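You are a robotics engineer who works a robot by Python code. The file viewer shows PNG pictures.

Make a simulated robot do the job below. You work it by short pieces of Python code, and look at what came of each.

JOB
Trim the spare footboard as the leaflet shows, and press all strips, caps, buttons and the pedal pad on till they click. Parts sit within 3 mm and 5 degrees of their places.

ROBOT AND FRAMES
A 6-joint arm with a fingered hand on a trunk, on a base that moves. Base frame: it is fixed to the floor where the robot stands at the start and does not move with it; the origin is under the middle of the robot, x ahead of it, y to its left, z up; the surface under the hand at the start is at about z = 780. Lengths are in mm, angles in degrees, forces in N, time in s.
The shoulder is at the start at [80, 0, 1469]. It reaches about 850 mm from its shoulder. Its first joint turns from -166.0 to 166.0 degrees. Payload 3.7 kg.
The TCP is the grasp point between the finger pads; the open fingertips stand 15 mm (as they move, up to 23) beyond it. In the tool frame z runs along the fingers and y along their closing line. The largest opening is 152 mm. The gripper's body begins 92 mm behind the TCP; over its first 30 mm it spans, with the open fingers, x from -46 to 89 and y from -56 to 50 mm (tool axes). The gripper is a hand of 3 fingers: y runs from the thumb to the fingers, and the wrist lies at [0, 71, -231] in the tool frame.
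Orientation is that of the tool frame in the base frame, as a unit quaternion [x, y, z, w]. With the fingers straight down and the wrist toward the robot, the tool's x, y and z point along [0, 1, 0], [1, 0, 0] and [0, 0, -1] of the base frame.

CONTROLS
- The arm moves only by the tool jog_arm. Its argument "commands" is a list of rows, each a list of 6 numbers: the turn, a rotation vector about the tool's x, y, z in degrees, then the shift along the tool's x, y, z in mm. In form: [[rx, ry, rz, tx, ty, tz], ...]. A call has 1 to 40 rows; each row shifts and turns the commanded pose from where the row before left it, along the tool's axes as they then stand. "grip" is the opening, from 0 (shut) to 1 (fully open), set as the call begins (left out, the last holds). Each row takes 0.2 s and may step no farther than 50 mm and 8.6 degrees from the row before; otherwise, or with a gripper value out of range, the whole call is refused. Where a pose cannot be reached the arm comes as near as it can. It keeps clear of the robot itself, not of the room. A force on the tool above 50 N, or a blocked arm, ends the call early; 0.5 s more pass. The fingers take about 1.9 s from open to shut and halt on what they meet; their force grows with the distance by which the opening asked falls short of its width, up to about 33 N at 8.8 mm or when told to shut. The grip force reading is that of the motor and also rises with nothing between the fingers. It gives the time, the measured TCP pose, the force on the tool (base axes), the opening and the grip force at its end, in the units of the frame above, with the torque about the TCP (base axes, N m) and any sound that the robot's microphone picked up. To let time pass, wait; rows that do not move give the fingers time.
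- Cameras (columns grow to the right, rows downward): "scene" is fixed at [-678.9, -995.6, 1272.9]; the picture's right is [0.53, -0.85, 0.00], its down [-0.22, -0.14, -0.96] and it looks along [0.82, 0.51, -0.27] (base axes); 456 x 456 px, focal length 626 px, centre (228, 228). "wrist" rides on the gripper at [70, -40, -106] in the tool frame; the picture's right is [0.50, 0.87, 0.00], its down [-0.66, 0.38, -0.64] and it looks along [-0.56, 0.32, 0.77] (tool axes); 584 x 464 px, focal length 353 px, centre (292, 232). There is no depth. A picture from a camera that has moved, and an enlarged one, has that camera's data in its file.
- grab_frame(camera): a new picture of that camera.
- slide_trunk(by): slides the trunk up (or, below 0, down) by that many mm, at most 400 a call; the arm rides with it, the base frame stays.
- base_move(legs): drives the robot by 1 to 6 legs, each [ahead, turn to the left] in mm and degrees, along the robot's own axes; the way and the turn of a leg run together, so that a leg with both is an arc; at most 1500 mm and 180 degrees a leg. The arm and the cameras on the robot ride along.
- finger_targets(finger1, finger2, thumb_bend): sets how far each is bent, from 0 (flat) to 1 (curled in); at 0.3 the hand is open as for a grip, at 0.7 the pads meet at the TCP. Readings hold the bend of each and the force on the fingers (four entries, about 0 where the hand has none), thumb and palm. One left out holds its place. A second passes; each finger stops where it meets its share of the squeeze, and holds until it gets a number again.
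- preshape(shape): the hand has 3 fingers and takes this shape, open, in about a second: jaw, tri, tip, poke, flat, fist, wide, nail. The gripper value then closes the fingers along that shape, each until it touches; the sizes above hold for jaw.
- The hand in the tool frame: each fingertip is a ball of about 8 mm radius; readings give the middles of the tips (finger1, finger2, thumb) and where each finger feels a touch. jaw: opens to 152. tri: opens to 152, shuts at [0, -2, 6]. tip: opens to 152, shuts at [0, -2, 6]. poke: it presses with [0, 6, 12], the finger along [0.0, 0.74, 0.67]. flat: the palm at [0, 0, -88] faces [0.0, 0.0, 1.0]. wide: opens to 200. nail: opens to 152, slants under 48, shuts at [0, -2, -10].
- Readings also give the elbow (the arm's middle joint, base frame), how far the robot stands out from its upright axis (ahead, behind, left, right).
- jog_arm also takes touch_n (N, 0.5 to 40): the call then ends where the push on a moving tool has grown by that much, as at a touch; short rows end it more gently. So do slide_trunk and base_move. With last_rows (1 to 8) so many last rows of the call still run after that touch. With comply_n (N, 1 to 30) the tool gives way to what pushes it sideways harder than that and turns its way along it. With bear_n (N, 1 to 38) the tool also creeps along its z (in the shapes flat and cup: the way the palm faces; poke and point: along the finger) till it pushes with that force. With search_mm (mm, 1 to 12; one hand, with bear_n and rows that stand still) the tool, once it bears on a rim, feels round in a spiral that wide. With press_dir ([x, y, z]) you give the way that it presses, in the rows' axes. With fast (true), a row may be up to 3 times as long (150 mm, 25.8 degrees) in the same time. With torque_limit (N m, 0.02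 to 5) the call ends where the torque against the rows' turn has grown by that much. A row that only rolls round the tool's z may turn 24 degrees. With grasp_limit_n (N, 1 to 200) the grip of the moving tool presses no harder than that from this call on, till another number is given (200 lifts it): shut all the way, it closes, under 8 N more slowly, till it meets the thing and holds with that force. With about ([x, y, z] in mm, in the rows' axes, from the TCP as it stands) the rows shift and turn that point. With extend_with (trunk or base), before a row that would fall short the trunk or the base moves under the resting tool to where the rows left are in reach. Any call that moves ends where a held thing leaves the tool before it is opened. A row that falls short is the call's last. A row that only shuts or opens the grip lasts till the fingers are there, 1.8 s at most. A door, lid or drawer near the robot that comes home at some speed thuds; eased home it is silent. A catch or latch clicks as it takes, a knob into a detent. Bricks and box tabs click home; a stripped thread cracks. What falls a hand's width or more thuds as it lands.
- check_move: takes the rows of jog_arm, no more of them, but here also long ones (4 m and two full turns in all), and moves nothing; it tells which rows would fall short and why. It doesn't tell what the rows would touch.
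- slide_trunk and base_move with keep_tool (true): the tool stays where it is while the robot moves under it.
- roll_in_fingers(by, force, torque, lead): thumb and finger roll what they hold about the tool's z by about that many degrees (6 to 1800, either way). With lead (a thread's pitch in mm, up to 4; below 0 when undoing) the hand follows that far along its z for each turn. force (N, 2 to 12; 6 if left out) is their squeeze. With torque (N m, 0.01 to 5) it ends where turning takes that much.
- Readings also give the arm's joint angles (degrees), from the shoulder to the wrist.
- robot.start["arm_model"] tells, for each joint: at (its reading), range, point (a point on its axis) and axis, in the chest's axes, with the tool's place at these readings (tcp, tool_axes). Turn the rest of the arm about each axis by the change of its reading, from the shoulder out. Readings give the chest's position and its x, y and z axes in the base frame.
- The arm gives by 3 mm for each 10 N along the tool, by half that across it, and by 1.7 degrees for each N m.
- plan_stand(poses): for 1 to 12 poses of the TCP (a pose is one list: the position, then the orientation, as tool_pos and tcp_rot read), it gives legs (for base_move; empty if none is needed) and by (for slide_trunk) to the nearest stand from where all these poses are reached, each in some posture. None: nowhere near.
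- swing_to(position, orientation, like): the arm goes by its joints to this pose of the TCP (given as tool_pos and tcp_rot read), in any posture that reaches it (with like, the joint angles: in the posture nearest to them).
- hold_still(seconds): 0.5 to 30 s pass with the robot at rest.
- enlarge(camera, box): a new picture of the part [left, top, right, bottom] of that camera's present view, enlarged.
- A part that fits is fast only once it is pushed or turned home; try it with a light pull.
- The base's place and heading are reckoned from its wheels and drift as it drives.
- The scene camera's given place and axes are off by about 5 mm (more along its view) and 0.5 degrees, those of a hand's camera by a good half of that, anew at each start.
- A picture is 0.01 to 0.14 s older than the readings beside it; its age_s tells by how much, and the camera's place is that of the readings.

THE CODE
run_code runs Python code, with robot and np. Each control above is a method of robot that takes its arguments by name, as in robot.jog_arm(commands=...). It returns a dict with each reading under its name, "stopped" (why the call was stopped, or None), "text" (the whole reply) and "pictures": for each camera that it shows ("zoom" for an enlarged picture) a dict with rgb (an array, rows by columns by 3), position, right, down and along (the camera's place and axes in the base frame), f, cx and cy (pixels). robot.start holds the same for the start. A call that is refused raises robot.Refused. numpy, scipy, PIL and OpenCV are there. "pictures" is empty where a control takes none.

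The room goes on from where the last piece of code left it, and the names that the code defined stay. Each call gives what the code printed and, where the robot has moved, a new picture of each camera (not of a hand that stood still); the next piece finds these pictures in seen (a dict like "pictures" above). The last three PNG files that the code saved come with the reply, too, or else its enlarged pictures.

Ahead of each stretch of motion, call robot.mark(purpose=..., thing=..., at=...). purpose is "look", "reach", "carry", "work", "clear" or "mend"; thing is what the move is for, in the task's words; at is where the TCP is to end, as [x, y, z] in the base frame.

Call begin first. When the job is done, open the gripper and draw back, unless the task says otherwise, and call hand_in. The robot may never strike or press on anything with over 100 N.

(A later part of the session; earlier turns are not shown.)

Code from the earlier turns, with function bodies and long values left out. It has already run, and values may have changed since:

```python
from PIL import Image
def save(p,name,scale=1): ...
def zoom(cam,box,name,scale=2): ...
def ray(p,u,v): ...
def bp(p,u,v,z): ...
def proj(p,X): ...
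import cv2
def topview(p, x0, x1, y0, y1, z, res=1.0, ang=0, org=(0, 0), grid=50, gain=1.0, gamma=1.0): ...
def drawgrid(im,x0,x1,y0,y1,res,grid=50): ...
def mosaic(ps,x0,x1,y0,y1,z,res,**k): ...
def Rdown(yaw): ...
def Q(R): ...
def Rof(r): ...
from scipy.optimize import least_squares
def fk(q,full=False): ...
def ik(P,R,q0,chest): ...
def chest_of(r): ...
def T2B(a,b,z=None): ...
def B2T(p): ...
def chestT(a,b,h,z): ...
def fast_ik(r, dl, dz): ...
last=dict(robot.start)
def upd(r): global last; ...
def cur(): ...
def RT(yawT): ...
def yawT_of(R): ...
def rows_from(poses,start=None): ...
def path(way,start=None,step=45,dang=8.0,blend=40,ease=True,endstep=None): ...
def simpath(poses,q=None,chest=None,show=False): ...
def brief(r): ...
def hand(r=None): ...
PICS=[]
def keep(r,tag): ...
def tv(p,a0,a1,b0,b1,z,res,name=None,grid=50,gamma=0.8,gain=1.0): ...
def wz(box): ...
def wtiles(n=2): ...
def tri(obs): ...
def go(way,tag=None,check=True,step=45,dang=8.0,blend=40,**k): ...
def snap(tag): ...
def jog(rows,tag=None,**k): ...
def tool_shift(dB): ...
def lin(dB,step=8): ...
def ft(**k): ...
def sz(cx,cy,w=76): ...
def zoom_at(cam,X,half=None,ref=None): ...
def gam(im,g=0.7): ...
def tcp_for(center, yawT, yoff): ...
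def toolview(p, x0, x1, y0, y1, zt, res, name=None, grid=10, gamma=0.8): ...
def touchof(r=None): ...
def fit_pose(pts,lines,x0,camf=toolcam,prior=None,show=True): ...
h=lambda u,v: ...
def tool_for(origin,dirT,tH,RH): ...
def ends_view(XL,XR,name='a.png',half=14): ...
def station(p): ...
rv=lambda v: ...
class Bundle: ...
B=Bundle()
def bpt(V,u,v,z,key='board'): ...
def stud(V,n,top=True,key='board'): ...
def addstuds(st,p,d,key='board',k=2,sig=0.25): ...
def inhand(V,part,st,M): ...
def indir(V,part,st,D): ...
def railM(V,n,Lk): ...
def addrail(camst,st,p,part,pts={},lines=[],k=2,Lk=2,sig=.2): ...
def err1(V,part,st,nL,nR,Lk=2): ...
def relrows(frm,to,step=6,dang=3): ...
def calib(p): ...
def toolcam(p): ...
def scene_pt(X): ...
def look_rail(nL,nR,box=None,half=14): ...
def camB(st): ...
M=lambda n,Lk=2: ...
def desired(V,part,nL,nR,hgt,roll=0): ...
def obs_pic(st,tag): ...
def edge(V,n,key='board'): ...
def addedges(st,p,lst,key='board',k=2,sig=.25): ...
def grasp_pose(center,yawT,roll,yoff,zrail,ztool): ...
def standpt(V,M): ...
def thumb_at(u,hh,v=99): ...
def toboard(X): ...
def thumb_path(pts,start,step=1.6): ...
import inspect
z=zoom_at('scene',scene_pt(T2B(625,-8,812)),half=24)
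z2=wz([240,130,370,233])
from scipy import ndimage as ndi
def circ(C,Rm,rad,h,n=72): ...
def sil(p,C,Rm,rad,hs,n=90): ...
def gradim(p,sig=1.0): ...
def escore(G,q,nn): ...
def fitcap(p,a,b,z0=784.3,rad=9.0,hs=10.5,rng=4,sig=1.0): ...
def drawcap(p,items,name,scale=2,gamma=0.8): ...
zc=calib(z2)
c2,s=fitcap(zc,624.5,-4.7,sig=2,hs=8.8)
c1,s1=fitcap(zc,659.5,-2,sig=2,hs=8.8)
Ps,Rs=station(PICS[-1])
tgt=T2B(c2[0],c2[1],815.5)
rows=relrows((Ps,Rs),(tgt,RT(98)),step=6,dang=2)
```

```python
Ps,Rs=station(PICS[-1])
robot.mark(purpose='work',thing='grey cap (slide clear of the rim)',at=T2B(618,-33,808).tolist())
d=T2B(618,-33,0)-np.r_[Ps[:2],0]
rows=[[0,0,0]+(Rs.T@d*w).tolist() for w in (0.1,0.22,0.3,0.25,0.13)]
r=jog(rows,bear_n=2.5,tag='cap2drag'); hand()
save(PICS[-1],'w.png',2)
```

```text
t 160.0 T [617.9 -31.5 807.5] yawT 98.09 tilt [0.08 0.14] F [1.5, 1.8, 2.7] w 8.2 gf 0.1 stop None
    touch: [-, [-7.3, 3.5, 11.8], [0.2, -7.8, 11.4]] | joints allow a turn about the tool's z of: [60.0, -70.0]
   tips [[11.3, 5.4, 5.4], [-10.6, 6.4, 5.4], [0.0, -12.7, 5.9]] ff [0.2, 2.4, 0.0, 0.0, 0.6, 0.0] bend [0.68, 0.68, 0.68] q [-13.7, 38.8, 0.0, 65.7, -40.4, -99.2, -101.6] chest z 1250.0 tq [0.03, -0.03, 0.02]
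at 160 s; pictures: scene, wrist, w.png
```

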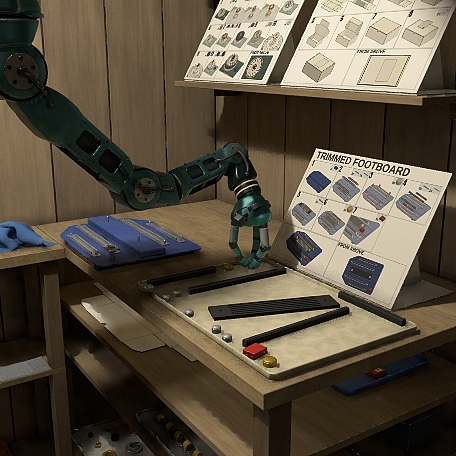

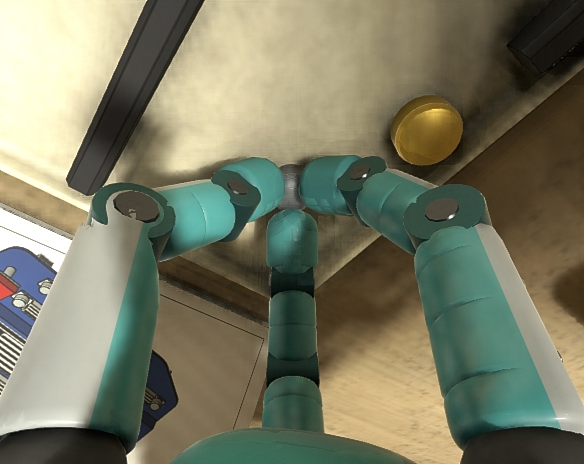

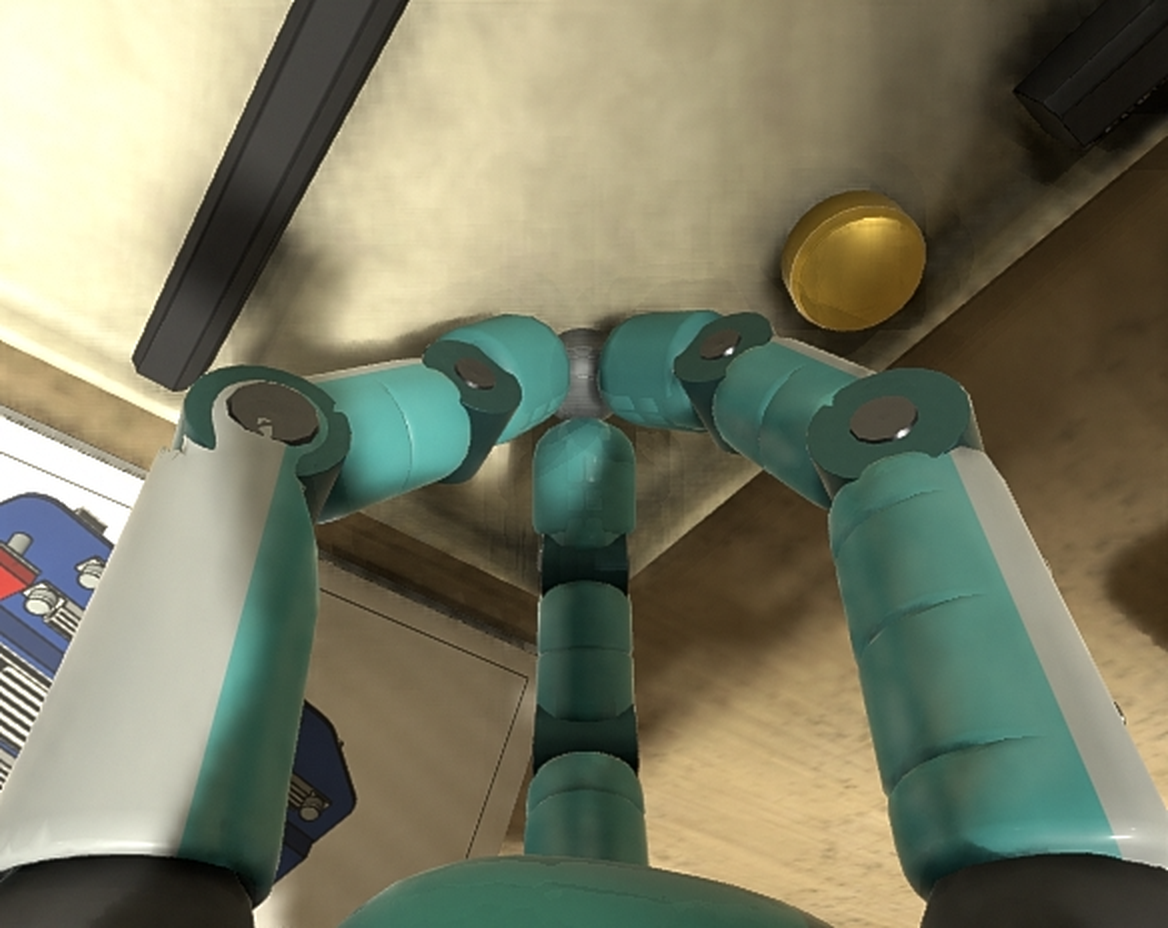

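```python
robot.mark(purpose='reach',thing='grey cap',at=T2B(618,-32,800.5).tolist())
r=jog([[0,0,0,0,0,-0.8],[0,0,0,0,0,1.5],[0,0,0,0,0,2.5],[0,0,0,0,0,2]],grip=0.16); hand()
r=jog([[0,0,0,0,0,1.0]]*6,touch_n=2,tag='cap2down'); hand()
z=zoom_at('scene',scene_pt(T2B(618,-32,795)),half=20); save(z,'z1.png',2)
z2=wz([240,130,370,233]); save(z2,'z2.png',2)
```

```text
t 161.5 T [617.8 -33.2 802.3] yawT 97.97 tilt [-0.03  0.11] F [0.6, -0.2, 0.4] w 24.4 gf 0.0 stop None
    joints allow a turn about the tool's z of: [60.0, -70.0]
   tips [[18.0, 10.0, 6.4], [-18.5, 9.1, 5.6], [0.0, -21.3, 6.2]] ff [0.1, 0.1, 0.0, 0.0, 0.1, 0.1] bend [0.63, 0.64, 0.63] q [-13.7, 38.7, 0.0, 64.7, -40.4, -98.4, -100.8] chest z 1250.0 tq [-0.01, 0.01, -0.05]
t 162.8 T [617.2 -33.7 800. ] yawT 97.97 tilt [-0.03  0.11] F [0.0, 0.1, 0.5] w 24.7 gf 0.0 stop stopped in row 4: the force on the tool changed by as much as was asked; the commanded pose now lies on the row's line, as far along as the tool got
    touch: [[16.8, 10.1, 16.2], -, -] | joints allow a turn about the tool's z of: [50.0, -70.0] | stopped in row 4: the force on the tool changed by as much as was asked; the commanded pose now lies on the row's line, as far along as the tool got
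   tips [[18.1, 9.4, 5.7], [-18.5, 9.1, 5.6], [0.0, -21.3, 6.2]] ff [0.3, 0.0, 0.1, 0.1, 0.0, 0.1] bend [0.63, 0.64, 0.63] q [-13.7, 38.7, 0.0, 64.4, -40.4, -98.2, -100.6] chest z 1250.0 tq [0.0, 0.01, 0.02]
at 163 s; pictures: scene, wrist, z1.png, z2.png
```

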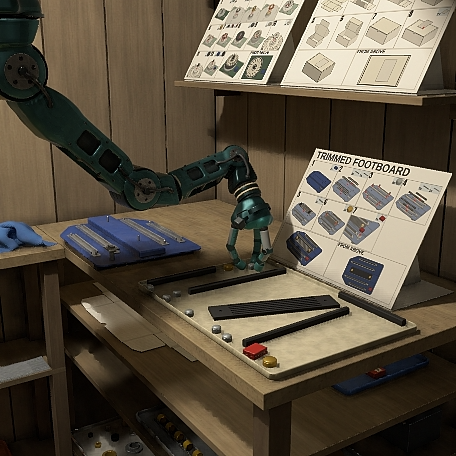

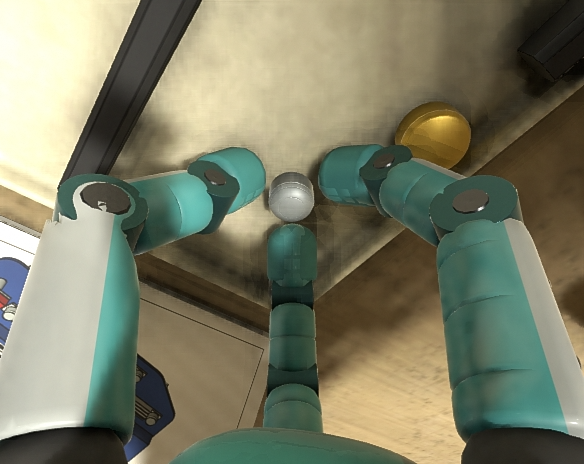

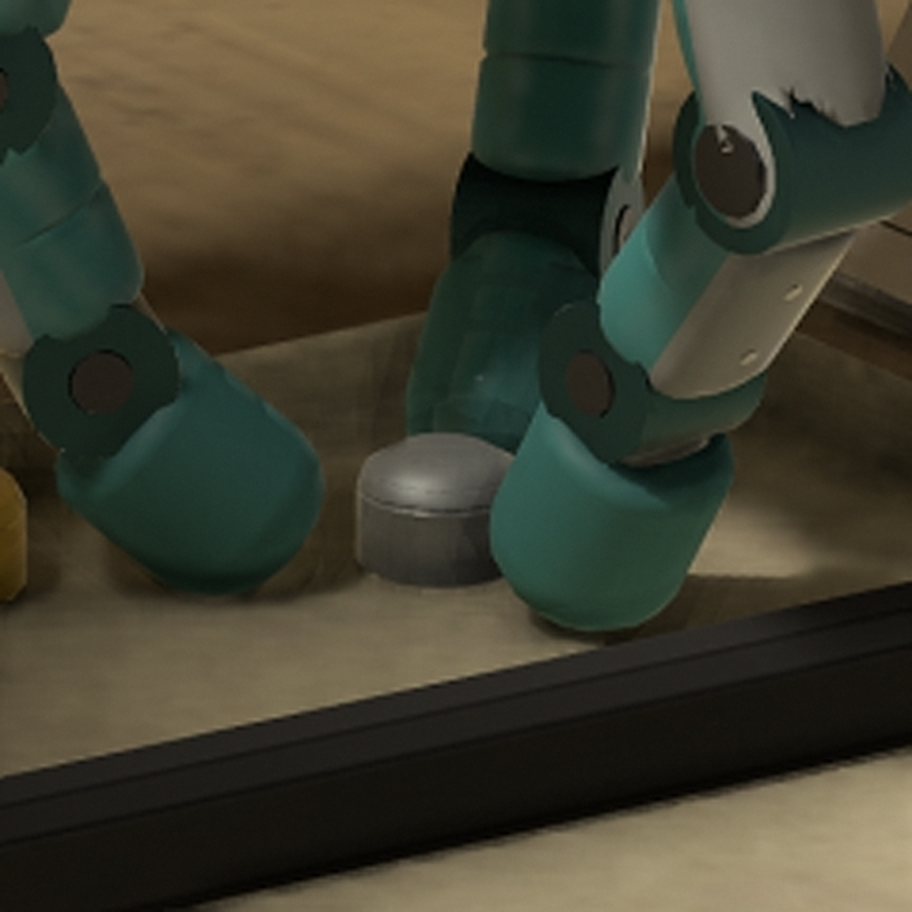

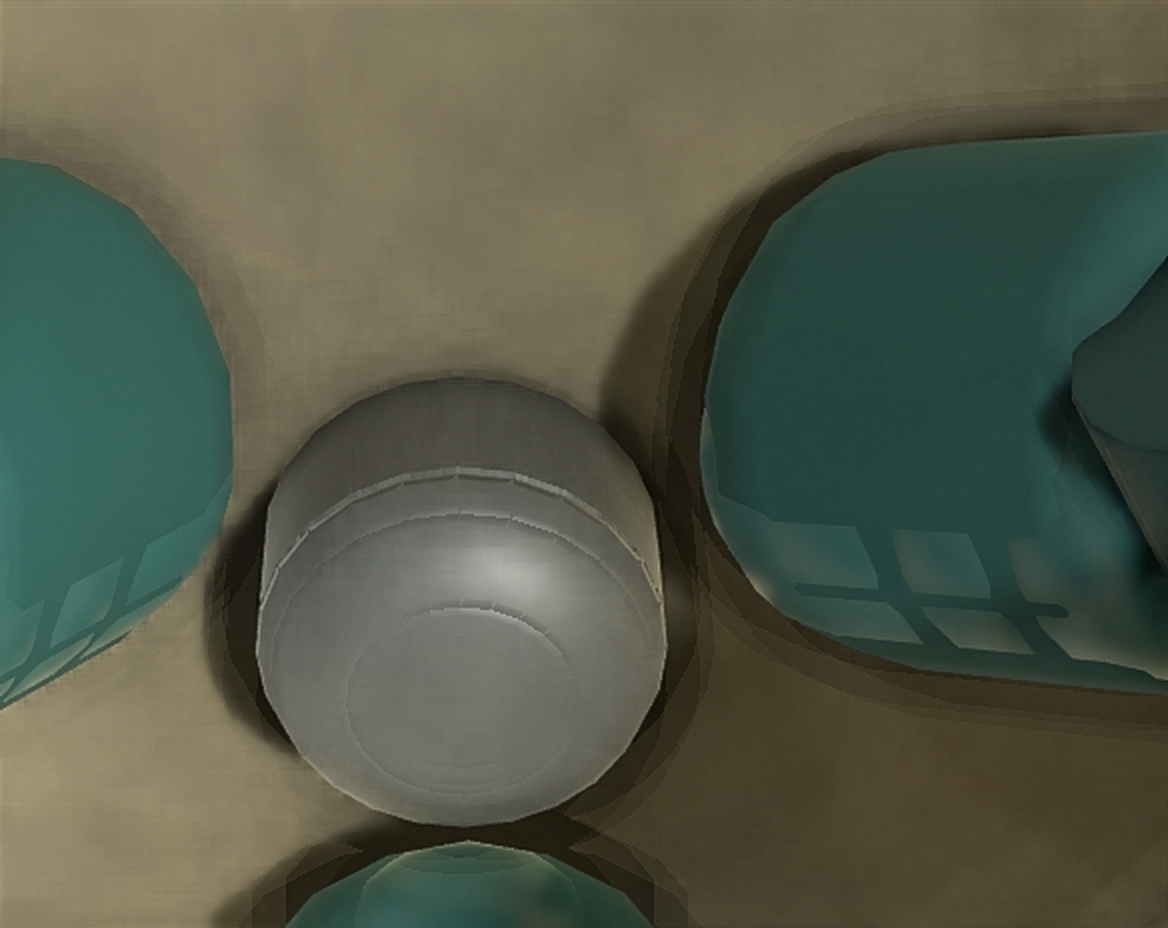

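```python
r=jog([[0,0,0,0,0,0]],grip=0.0,grasp_limit_n=5,bear_n=2); hand()
robot.mark(purpose='carry',thing='grey cap',at=(stud(B.val,'FL_L')+[0,0,8]).tolist())
r=jog([[0,0,0,0,0,-4],[0,0,0,0,0,-8]],tag='cap2lift'); hand()
z=zoom_at('scene',scene_pt(T2B(618,-32,803)),half=20); save(z,'z1.png',2)
z2=wz([240,150,344,233]); save(z2,'z2.png',2)
```

```text
t 164.4 T [617.2 -33.7 799.5] yawT 97.97 tilt [0.11 0.03] F [-0.4, 0.5, 2.0] w 15.7 gf 5.2 stop None
    touch: [[6.4, 4.5, 6.7], [-8.1, 4.2, 6.8], [-0.2, -9.0, 6.9]] | joints allow a turn about the tool's z of: [50.0, -70.0]
   tips [[13.8, 6.9, 5.8], [-13.7, 7.5, 6.6], [0.1, -14.6, 5.6]] ff [4.5, 4.3, 0.1, 0.1, 5.0, 0.1] bend [0.67, 0.66, 0.66] q [-13.7, 38.7, 0.0, 64.3, -40.4, -98.1, -100.5] chest z 1250.0 tq [-0.02, 0.02, 0.0]
t 165.2 T [617.1 -32.6 809.9] yawT 97.97 tilt [0.11 0.03] F [0.2, -0.8, -0.2] w 15.6 gf 5.3 stop None
    touch: [[6.9, 3.7, 6.8], [-9.1, 3.7, 7.4], [0.1, -8.2, 8.2]] | joints allow a turn about the tool's z of: [60.0, -70.0]
   tips [[11.9, 7.1, 6.3], [-13.7, 7.5, 6.6], [0.1, -14.6, 5.6]] ff [3.9, 3.7, 0.0, 0.0, 4.0, 0.0] bend [0.67, 0.66, 0.66] q [-13.7, 38.8, 0.0, 66.4, -40.6, -99.7, -101.9] chest z 1250.0 tq [0.0, -0.01, -0.02]
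at 165 s; pictures: scene, wrist, z1.png, z2.png
```

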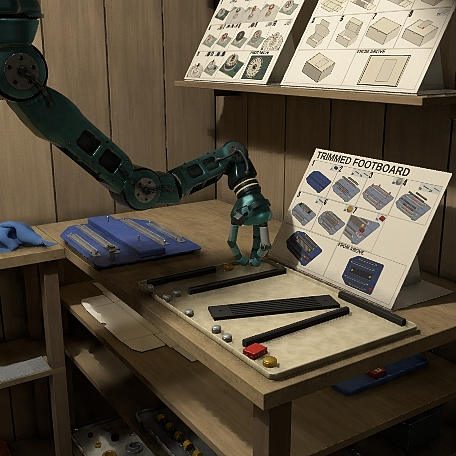

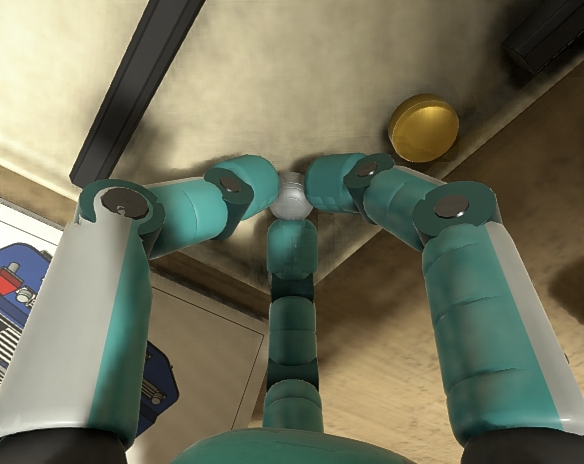

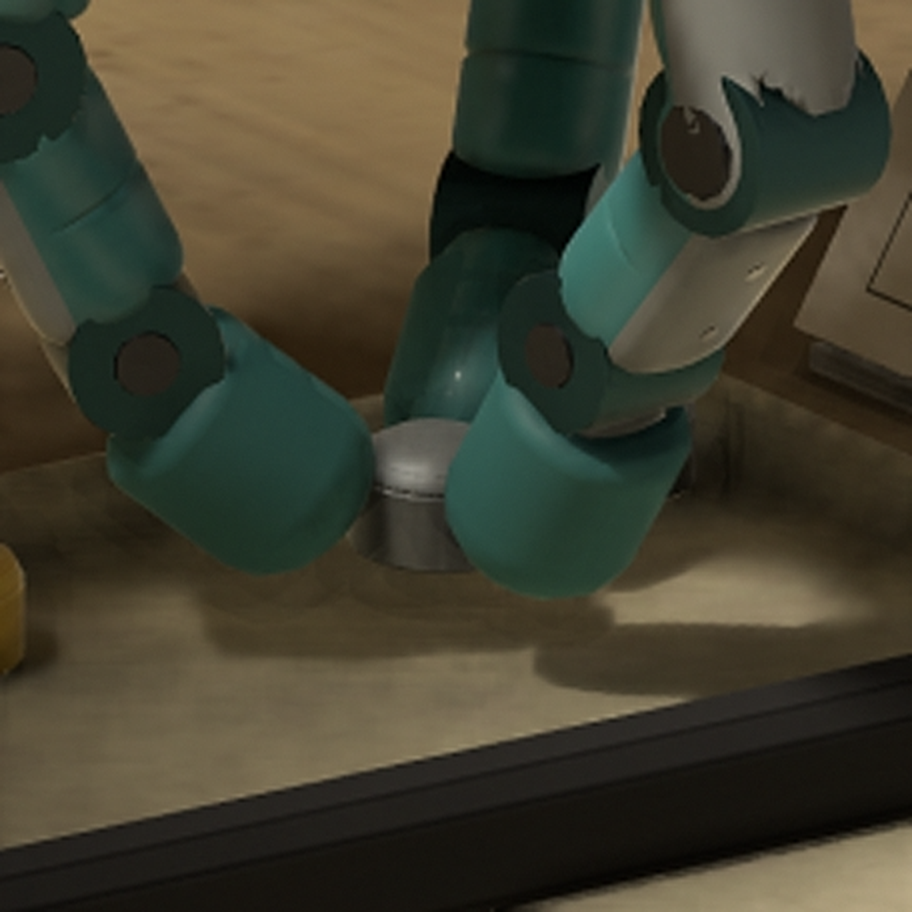

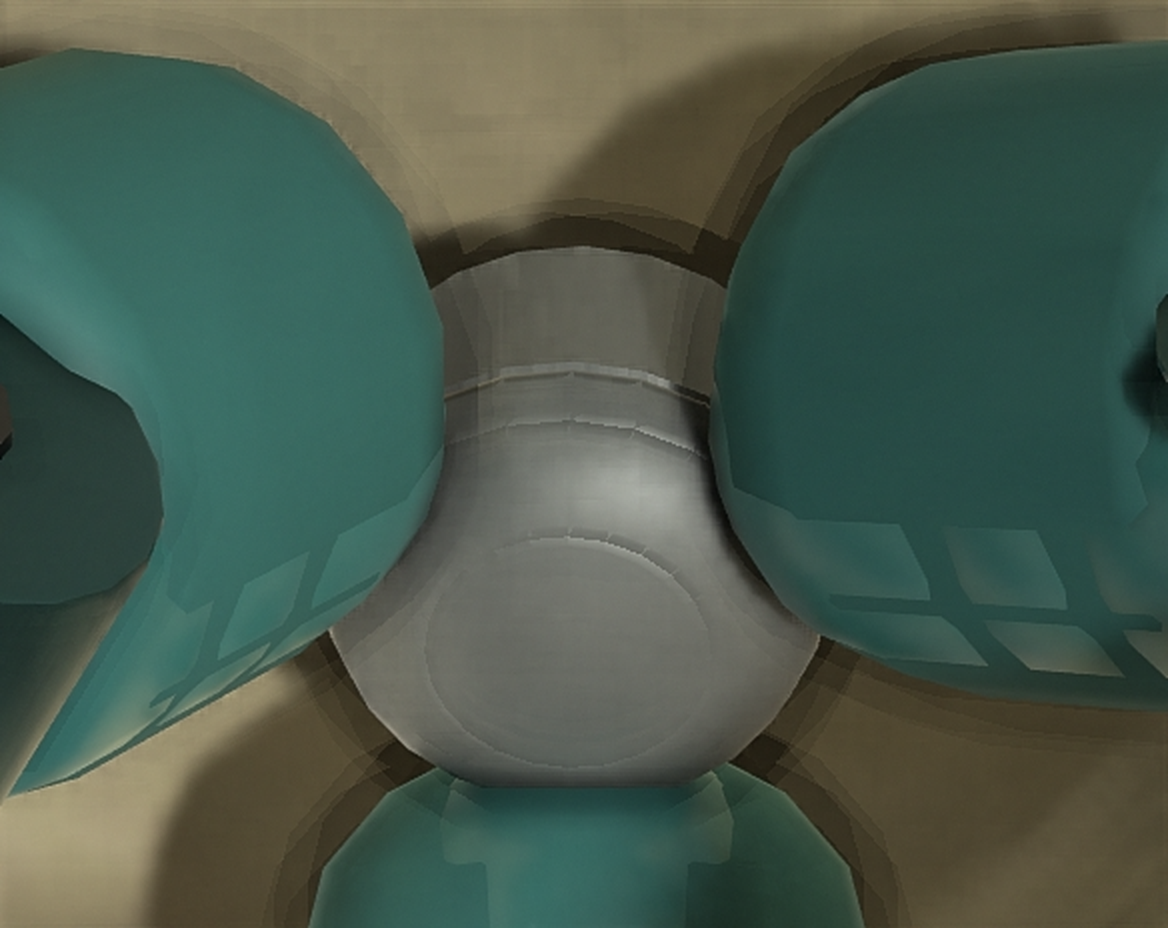

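```python
zA=z2
r=upd(robot.hold_still(seconds=1.5)); brief(r); hand()
zB=wz([240,150,344,233])
a=zA['rgb'].astype(np.uint8); b=zB['rgb'].astype(np.uint8)
Image.fromarray(np.hstack([gam(a[80:420,140:440],0.8),gam(b[80:420,140:440],0.8)])).resize((1200,680),Image.LANCZOS).save('cmp.png')
for n in ['FL_L','FS_L','FL_R','FS_R','NL_L','NS_L','NL_R','NS_R']:
    S=stud(B.val,n); sh=B2T(np.array([*chest_of(last)[0][:2],0])) if False else None
    T=B2T(S); d=np.array([106,-8])-T[:2]; print(n,T.round(1),'r',np.linalg.norm(d).round(0),'dir',(np.degrees(np.arctan2(d[1],d[0]))%360).round(0))
```

```text
t 166.7 T [617.2 -32.6 809.7] yawT 97.97 tilt [-0.03  0.11] F [0.0, -0.9, -0.6] w 15.6 gf 5.1 stop None
    mean force: [0.01, 0.14, 0.05] | touch: [[7.1, 4.2, 7.0], [-9.5, 4.5, 8.4], [0.6, -9.1, 8.7]]
   tips [[11.9, 7.1, 6.3], [-13.7, 7.5, 6.6], [0.1, -14.6, 5.6]] ff [4.0, 3.6, 0.0, 0.0, 4.0, 0.0] bend [0.67, 0.66, 0.66] q [-13.7, 38.8, 0.0, 66.3, -40.6, -99.7, -101.9] chest z 1250.0 tq [0.01, 0.0, 0.0]
FL_L [510.5 477.8 814.3] r 632.0 dir 230.0
FS_L [556.3 396.7 814.3] r 605.0 dir 222.0
FL_R [503.3 200.2 814.3] r 449.0 dir 208.0
FS_R [551.1 199.  814.3] r 491.0 dir 205.0
NL_L [375.2 481.3 814.3] r 558.0 dir 241.0
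NS_L [325.3 402.7 814.3] r 466.0 dir 242.0
NL_R [368.  203.8 814.3] r 337.0 dir 219.0
NS_R [320.1 205.  814.3] r 302.0 dir 225.0
at 167 s; pictures: scene, wrist, cmp.png
```

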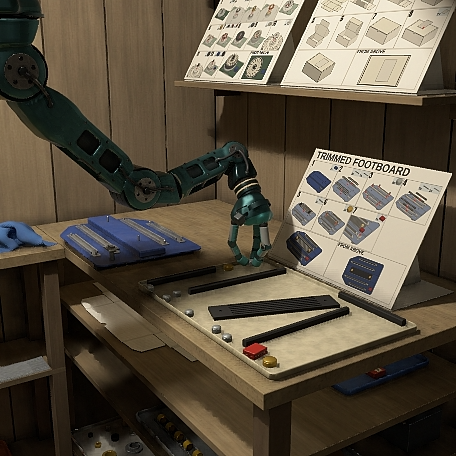

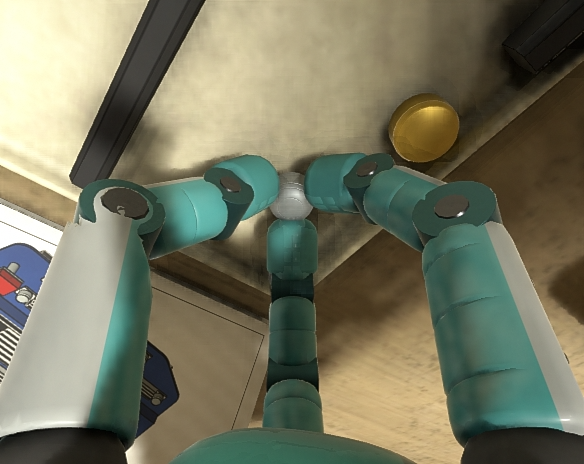

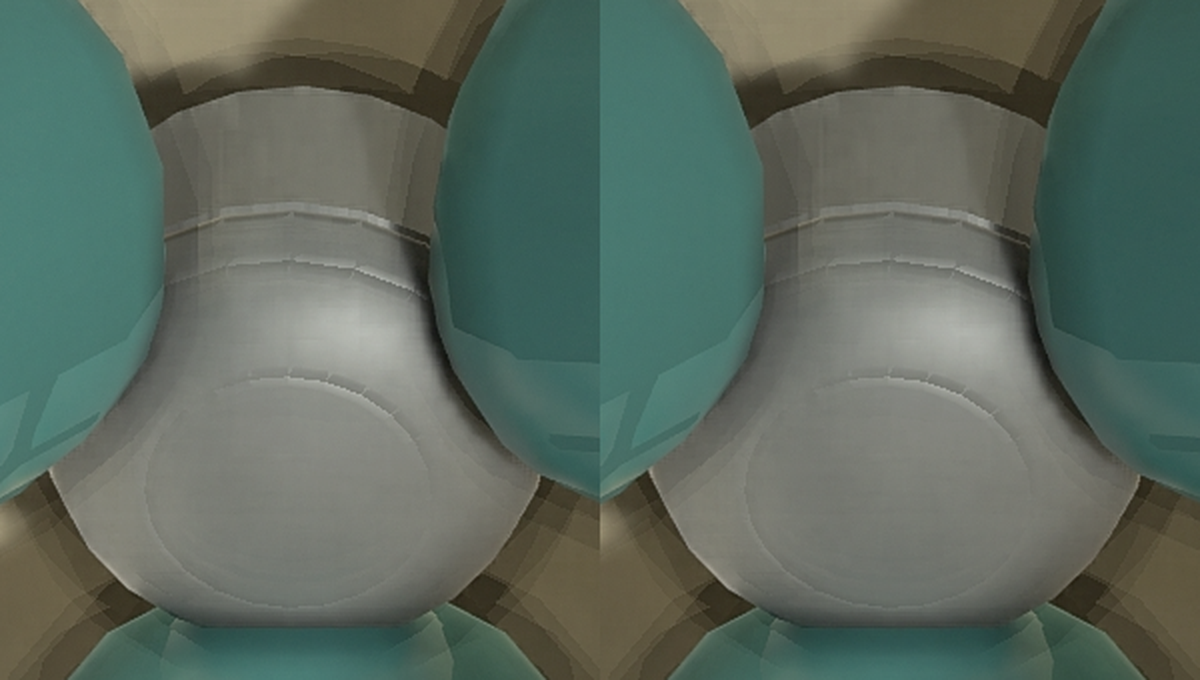

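```python
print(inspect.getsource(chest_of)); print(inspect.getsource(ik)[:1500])
def arcs_pts(q,C,Rm,spec):
    Q=[];N=[]
    camaz=np.array(q['position'])-C; camaz=Rm.T@camaz; az=np.arctan2(camaz[1],camaz[0])
    for rad,h,half,n in spec:
        t=az+np.radians(np.linspace(-half,half,n)); 
        f=lambda t: proj(q,C+np.stack([rad*np.cos(t),rad*np.sin(t),np.full(n,h)],1)@Rm.T)
        u=f(t); d=f(t+0.01)-f(t-0.01); nn=np.stack([d[:,1],-d[:,0]],1); nn/=np.linalg.norm(nn,axis=1)[:,None]
        Q.append(u);N.append(nn)
    return np.vstack(Q),np.vstack(N)
FL=np.diag([1,-1,-1.])
from scipy.optimize import minimize
q=toolcam(zB); G=gradim(zB,1.2)
# learn the cap's look: bottom edge, ring, second ring, top flat
def show_in(z,C,spec,name):
    q=toolcam(z); im=cv2.resize(gam(z['rgb'].astype(np.uint8),0.7),None,fx=2,fy=2,interpolation=cv2.INTER_CUBIC)
    for u in arcs_pts(q,C,FL,spec)[0]: cv2.circle(im,(int(u[0]*2),int(u[1]*2)),1,(255,0,255),-1)
    Image.fromarray(im).save(name)
for nm,uv,zt in [('bottom front',(584/2,247/2),15.7),('ring front',(578/2,372/2),7.4),('ring2',(574/2,421/2),5.3),('top front',(569/2,538/2),2.9),('top back',(569/2,766/2),2.9),('top left',(427/2,650/2),2.9),('top right',(711/2,650/2),2.9)]:
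    o,d=ray(q,*uv); X=o+d*(zt-o[2])/d[2]; print(nm,X.round(2), 'along cam az',round(X[0]*.868-X[1]*.496,2),'across',round(X[0]*.496+X[1]*.868,2))
S=stud(B.val,'FL_L')
for dzc in (0,-30,-60):
    ch=chest_of(last); ch2=(ch[0]+np.array([0,0,dzc]),ch[1])
    way=[(T2B(612,-10,872),RT(106)),(T2B(520,440,875),RT(200)),(S+[0,0,37],RT(208.5)),(S+[0,0,7],RT(208.5))]
    print(dzc,simpath(path(way),chest=ch2))
```

```text
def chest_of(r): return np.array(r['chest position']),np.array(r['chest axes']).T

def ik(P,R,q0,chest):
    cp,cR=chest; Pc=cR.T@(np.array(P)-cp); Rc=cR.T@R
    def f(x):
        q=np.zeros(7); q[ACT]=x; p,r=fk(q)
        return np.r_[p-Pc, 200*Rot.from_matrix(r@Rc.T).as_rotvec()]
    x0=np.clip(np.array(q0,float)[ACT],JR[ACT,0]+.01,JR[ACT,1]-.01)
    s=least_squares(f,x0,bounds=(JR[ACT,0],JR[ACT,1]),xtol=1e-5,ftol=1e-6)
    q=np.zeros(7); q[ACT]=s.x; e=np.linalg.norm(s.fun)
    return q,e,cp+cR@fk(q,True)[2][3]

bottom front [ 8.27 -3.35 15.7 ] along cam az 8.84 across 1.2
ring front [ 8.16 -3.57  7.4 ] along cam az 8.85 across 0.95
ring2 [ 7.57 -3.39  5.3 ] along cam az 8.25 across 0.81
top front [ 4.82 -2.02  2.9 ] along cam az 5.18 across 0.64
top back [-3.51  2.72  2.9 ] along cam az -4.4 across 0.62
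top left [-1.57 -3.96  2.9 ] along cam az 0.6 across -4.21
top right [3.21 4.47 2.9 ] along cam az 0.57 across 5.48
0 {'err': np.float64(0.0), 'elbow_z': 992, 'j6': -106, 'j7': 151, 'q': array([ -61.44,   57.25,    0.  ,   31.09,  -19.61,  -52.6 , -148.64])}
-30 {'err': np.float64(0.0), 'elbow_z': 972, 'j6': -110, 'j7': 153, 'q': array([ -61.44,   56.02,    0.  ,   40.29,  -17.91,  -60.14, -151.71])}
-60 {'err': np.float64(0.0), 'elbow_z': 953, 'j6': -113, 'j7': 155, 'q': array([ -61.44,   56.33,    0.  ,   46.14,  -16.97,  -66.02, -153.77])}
at 167 s; pictures: none, as the robot has not moved
```

```python
CSPEC=[(9,0,25,15),(9,8.3,25,15),(4.8,12.8,175,40)]
def capin(z,zb=15.7,spec=CSPEC,c0=(0,0),rng=3):
    q=toolcam(z); G=gradim(z,1.5); best=c0
    for r_,st in ((rng,0.3),(0.3,0.06)):
        c=[(escore(G,*arcs_pts(q,np.array([best[0]+da,best[1]+db,zb]),FL,spec)),best[0]+da,best[1]+db) for da in np.arange(-r_,r_+.01,st) for db in np.arange(-r_,r_+.01,st)]
        s,*best=max(c)
    return np.array([*best,zb])
cin=capin(zB); print(cin)
S=stud(B.val,'FL_L'); Rt=RT(208.5)
hov=S+[0,0,22]-Rt@cin
way=[(T2B(612,-10,872),RT(106)),(T2B(520,430,878),RT(200)),(hov,Rt)]
r=go(way,tag='c2hov',step=45,dang=8,blend=60); hand()
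def studpred(p,S):
    Ps,Rs=station(p); return Rs.T@(S-Ps)
print(studpred(PICS[-1],S))
z=wz([240,130,344,213]); save(z,'z2.png',2)
```

```text
[ 0.24  0.72 15.7 ]
t 170.4 T [511.9 461.  861.2] yawT 205.59 tilt [ 0.01 -0.98] F [0.3, 0.1, 0.3] w 4.0 gf 0.1 stop stopped in row 16: the held thing left the tool; the commanded pose is now the measured one
    joints allow a turn about the tool's z of: [30.0, -10.0] | stopped in row 16: the held thing left the tool; the commanded pose is now the measured one
   tips [[7.5, 4.5, 6.1], [-10.3, 6.0, 6.4], [-0.2, -9.4, 6.6]] ff [0.0, 0.1, 0.1, 0.0, 0.0, 0.0] bend [0.69, 0.69, 0.69] q [-60.7, 53.8, 0.0, 47.0, -18.9, -65.8, -151.3] chest z 1249.4 tq [-0.01, 0.0, 0.04]
[-16.8   -5.86  45.92]
at 170 s; pictures: scene, wrist, z2.png
```

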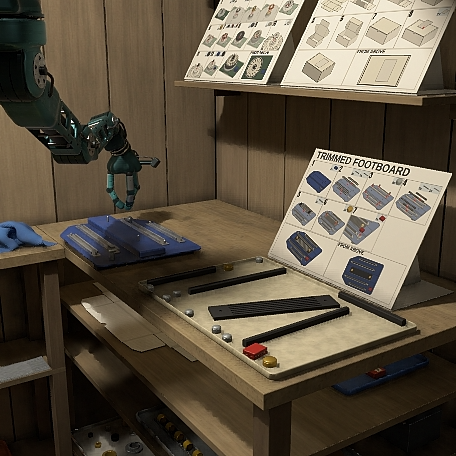

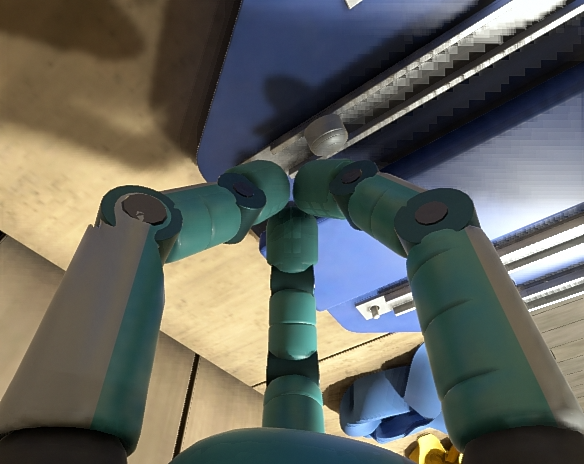

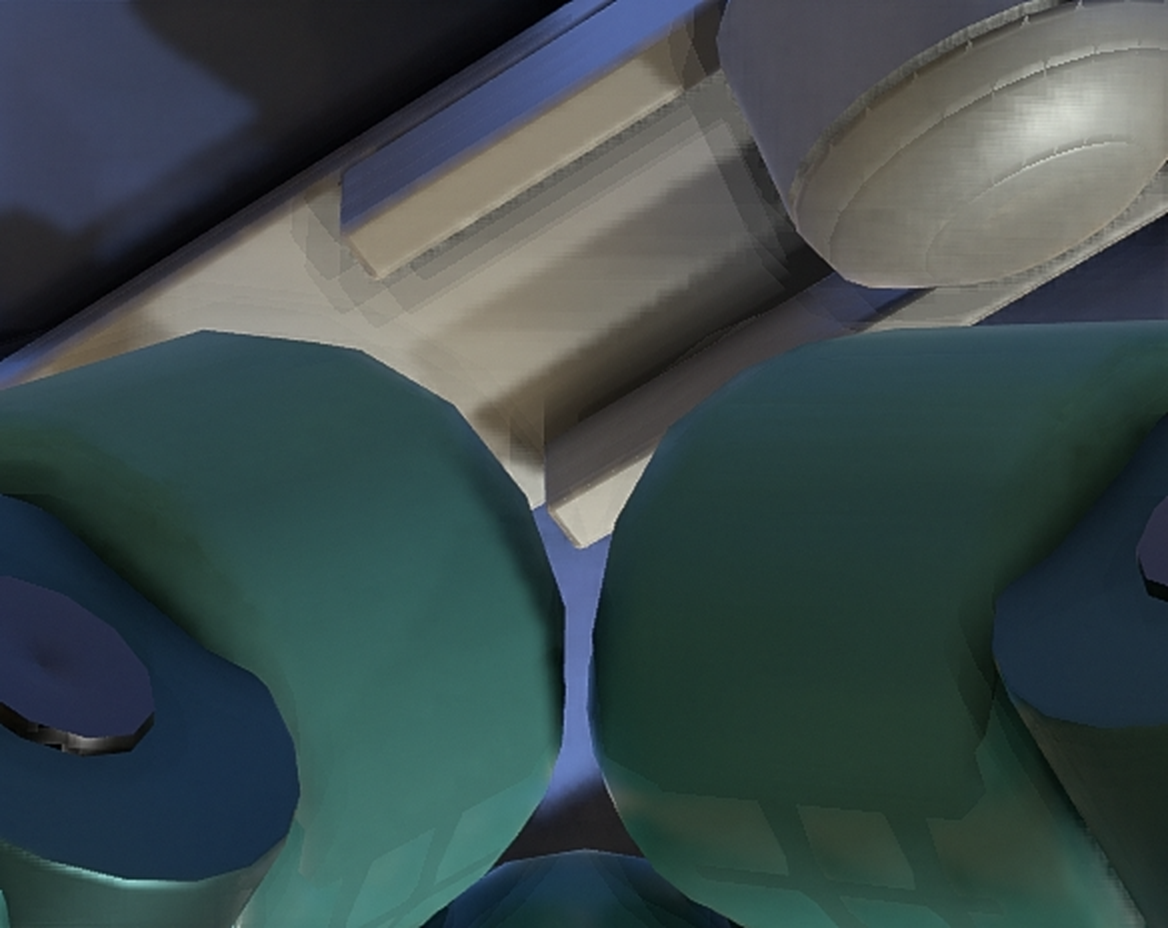

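```python
z2=wz([276,94,380,177]); save(z2,'z2.png',2)
z=zoom_at('scene',scene_pt(T2B(510,450,815)),half=20); save(z,'z1.png',2)
for i,p in enumerate(PICS): print(i,p['tag'],np.round(p['tips'],1).tolist(),B2T(p['tcp']).round(0))
```

```text
0 start [[72.8, 42.1, 5.8], [-72.5, 41.7, 5.7], [0.3, -84.0, 5.9]] [312.  98. 798.]
Traceback (most recent call last):
  File "code105", line 4, in <module>
    for i,p in enumerate(PICS): print(i,p['tag'],np.round(p['tips'],1).tolist(),B2T(p['tcp']).round(0))
                                                          ~^^^^^^^^
KeyError: 'tips'
at 170 s; pictures: z2.png, z1.png
```

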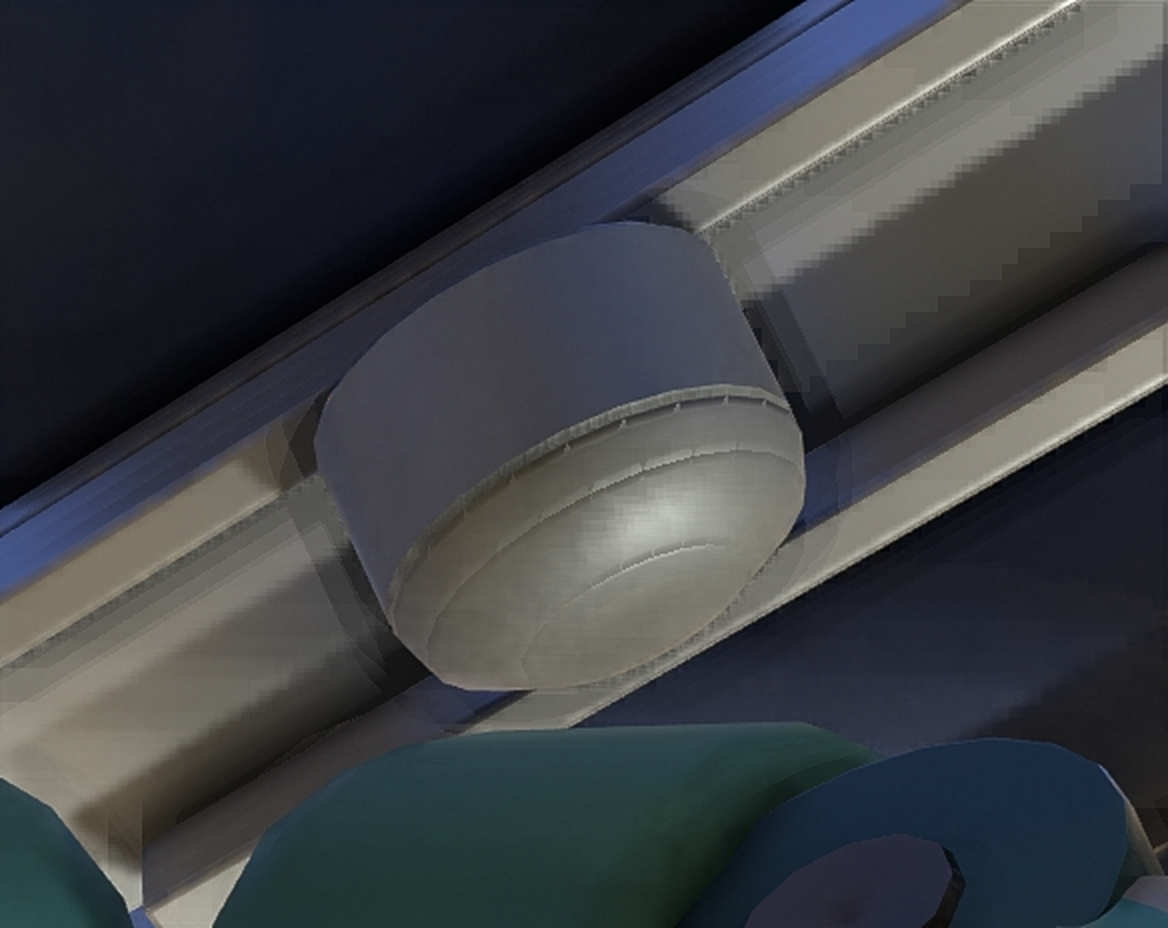

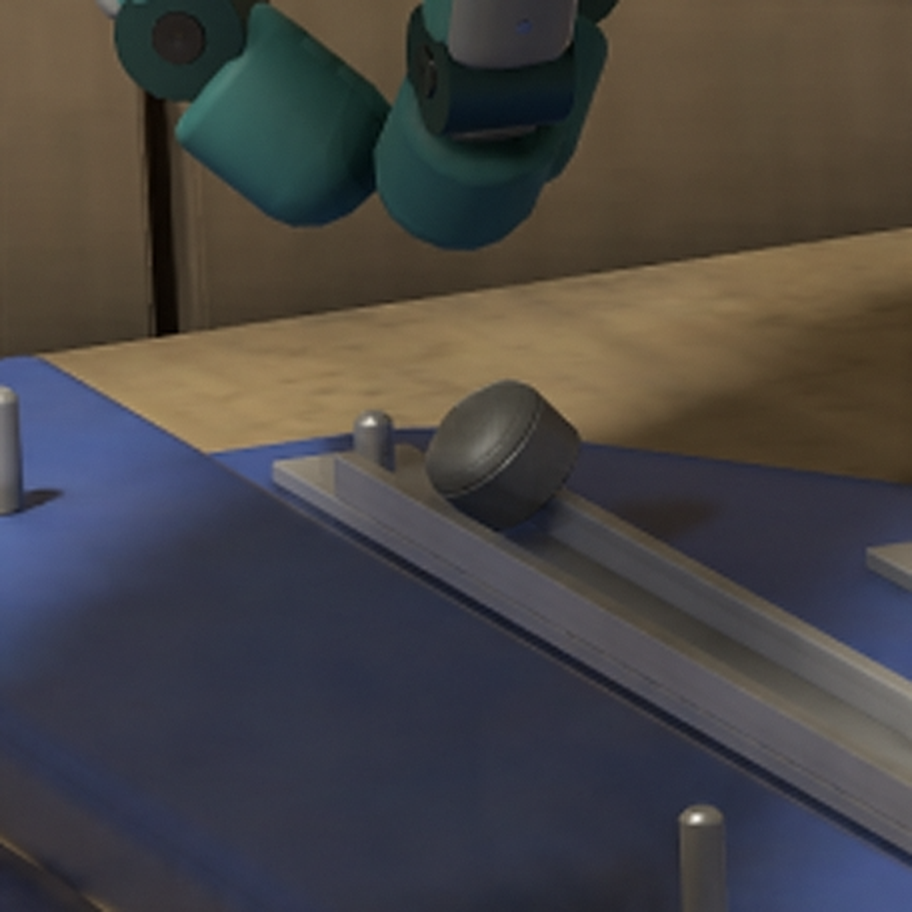

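```python
zc=calib(z2); sc_=calib(z)
print('stud in scene',proj(sc_,stud(B.val,'FL_L'))*2)
def tiltR(t1,t2): # tilt toward -u (t1) and toward +v (t2), in the base frame
    a=T2B(1,0,0)-T2B(0,0,0); b=T2B(0,1,0)-T2B(0,0,0)
    return rv(-b*t1)@rv(-a*t2)
# picked points: (picture, radius, height, pixel) -> distance to the projected circle
obs=[(zc,9,8.3,[(391,618),(420,552),(470,500),(545,447),(625,410),(700,391),(760,392),(790,410)]),
     (zc,9,0,[(316,425),(335,380),(385,325),(470,268),(560,234),(635,222),(690,231)]),
     (zc,4.8,12.8,[(522,665),(565,605),(630,565),(700,545)]),
     (sc_,9,8.3,[(445,497),(480,485),(510,458),(535,420),(538,400)]),
     (sc_,9,0,[(500,528),(540,510),(568,478),(580,445)])]
def res(x):
    C=T2B(*x[:3]); Rm=tiltR(x[3],x[4]); out=[]
    for p,rad,h,pts in obs:
        uv=proj(p,circ(C,Rm,rad,h,720)); off=x[5:7] if p is sc_ else 0
        for u in pts: out.append(np.linalg.norm(uv+off-np.array(u)/2,axis=1).min())
    return np.r_[out,x[5:7]/4]
s=least_squares(res,[515,447,813,45,0,0,0],diff_step=1e-4,x_scale=[1,1,1,5,5,3,3]); x=s.x; print(x.round(2),np.abs(s.fun).max())
Cc=T2B(*x[:3]); Rm=tiltR(x[3],x[4])
print('bottom centre (board)',np.round(toboard(Cc),1),'h=6.5',np.round(toboard(Cc+Rm[:,2]*6.5),1),'low corner',min(circ(Cc,Rm,9,0)[:,2])-804.15)
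drawcap(zc,[(Cc,Rm,9,(0,8.3)),(Cc,Rm,4.8,(12.8,))],'z2.png')
print([ (i,p['tag']) for i,p in enumerate(PICS)])
```

```text
stud in scene [372.23 413.48]
[514.15 440.44 809.73  40.61   0.25   2.85 -11.38] 3.82375662721379
bottom centre (board) [ 72.3 240.4   5.6] h=6.5 [ 68.  240.4  10.5] low corner -0.28056821590405434
[(0, 'start'), (1, 'over1z'), (2, 'ridgehover'), (3, 'ridgehover'), (4, 'ridgehover'), (5, 'drag1'), (6, 'drag2'), (7, 'release1'), (8, 'regrip'), (9, 'drag3'), (10, 'hook'), (11, 'hook2'), (12, 'boardL'), (13, 'boardview'), (14, 'boardviewz'), (15, 'rail2hover'), (16, 'rail2pre'), (17, 'rail2pre'), (18, 'rail2touch'), (19, 'rail2lift'), (20, 'rail2hold'), (21, 'FLhover'), (22, 'FLh2'), (23, 'FLdown'), (24, 'rail1pre'), (25, 'rail1pre'), (26, 'rail1touch'), (27, 'rail1lift'), (28, 'rail1touch2'), (29, 'rail1lift2'), (30, 'rail1lift3'), (31, 'NLh1'), (32, 'drop1'), (33, 're1'), (34, 're2'), (35, 're3'), (36, 're4'), (37, 'NLh1'), (38, 'NLh2'), (39, 'NLdown'), (40, 'Apre'), (41, 'Atouch'), (42, 'Alift'), (43, 'Alift2'), (44, 'NSh1'), (45, 'NSdown'), (46, 'Bpre'), (47, 'Btouch'), (48, 'Blift'), (49, 'FSh1'), (50, 'tip0'), (51, 'tip1'), (52, 'tip2'), (53, 'cap2pre'), (54, 'cap2pre_b'), (55, 'cap2cage'), (56, 'cap2drag'), (57, 'cap2down'), (58, 'cap2lift'), (59, 'c2hov')]
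at 170 s; pictures: z2.png
```

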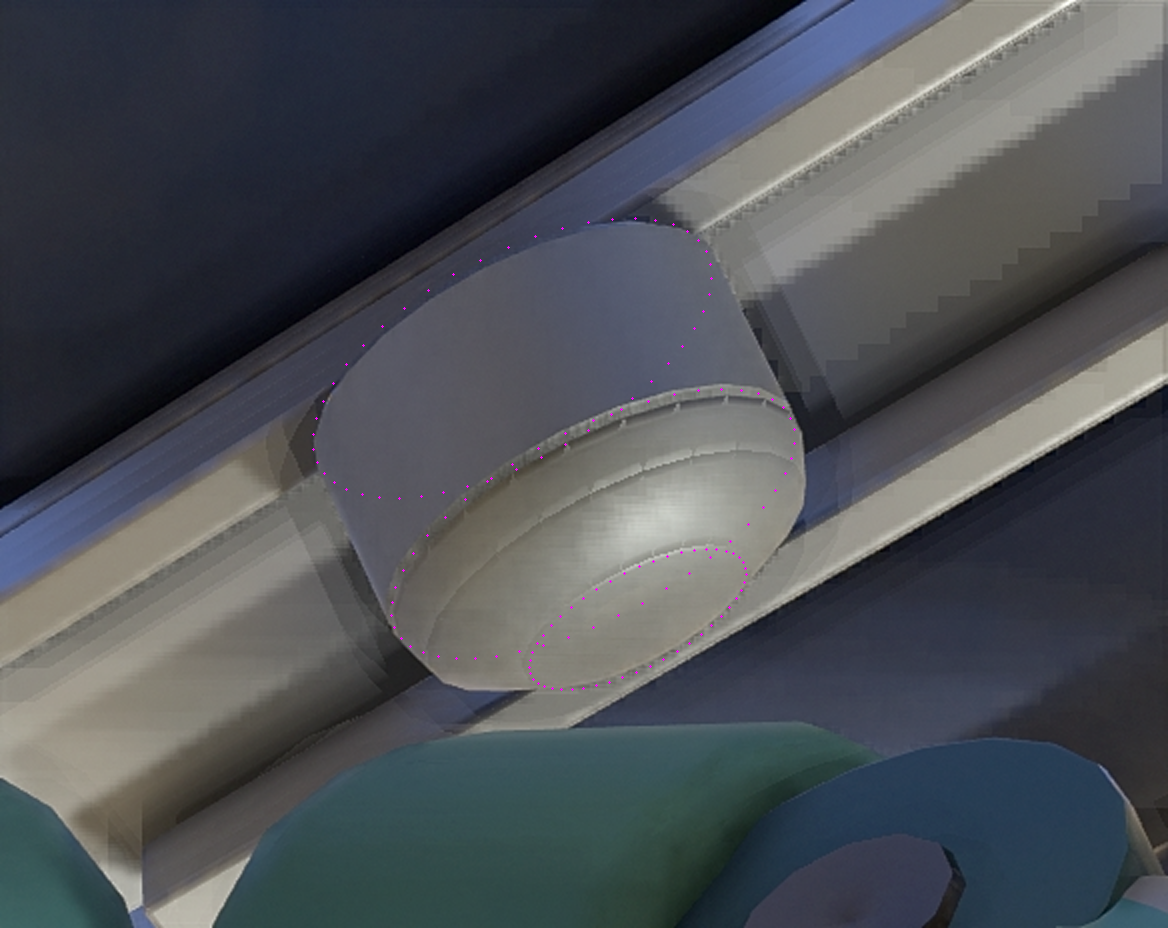

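```python
def res(x):
    C=T2B(*x[:3]); Rm=tiltR(x[3],x[4]); out=[]
    for p,rad,h,pts in obs:
        uv=proj(p,circ(C,Rm,rad,h,1440)); off=np.array([0.4,-1]) if p is sc_ else 0
        for u in pts: out.append(np.linalg.norm(uv+off-np.array(u)/2,axis=1).min())
    return np.array(out)
best=None
for z0 in (811,813,815):
  for b0 in (441,444,447):
    s=minimize(lambda x:(res(x)**2).sum(),[515,b0,z0,42,0],method='Nelder-Mead',options=dict(xatol=.02,fatol=.02,initial_simplex=np.array([515,b0,z0,42,0])+np.vstack([np.zeros(5),np.diag([1,1,1,4,4])])))
    if best is None or s.fun<best.fun: best=s
x=best.x; print(x.round(2),res(x).round(1))
Cc=T2B(*x[:3]); Rm=tiltR(x[3],x[4])
print('bottom centre (board)',np.round(toboard(Cc),1),'h=6.5',np.round(toboard(Cc+Rm[:,2]*6.5),1),'low corner',min(circ(Cc,Rm,9,0)[:,2])-804.15)
drawcap(sc_,[(Cc,Rm,9,(0,8.3)),(Cc,Rm,4.8,(12.8,))],'z1.png')
# channel position in the wrist picture
tv(calib(PICS[-1]),485,545,415,490,812.85,0.08,'tv.png',grid=5)
```

```text
[514.74 440.13 812.05  38.5    0.05] [0.4 2.4 2.7 2.1 1.4 0.3 1.5 1.  0.3 0.4 0.4 1.5 2.5 1.4 1.  4.3 4.  3.9 4.1 0.9 0.9 0.6 1.3 0.7 3.9 1.1 1.2 0.1]
bottom centre (board) [ 72.9 240.1   7.9] h=6.5 [ 68.8 240.   13. ] low corner 2.2987587894325543
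at 170 s; pictures: z1.png, tv.png
```

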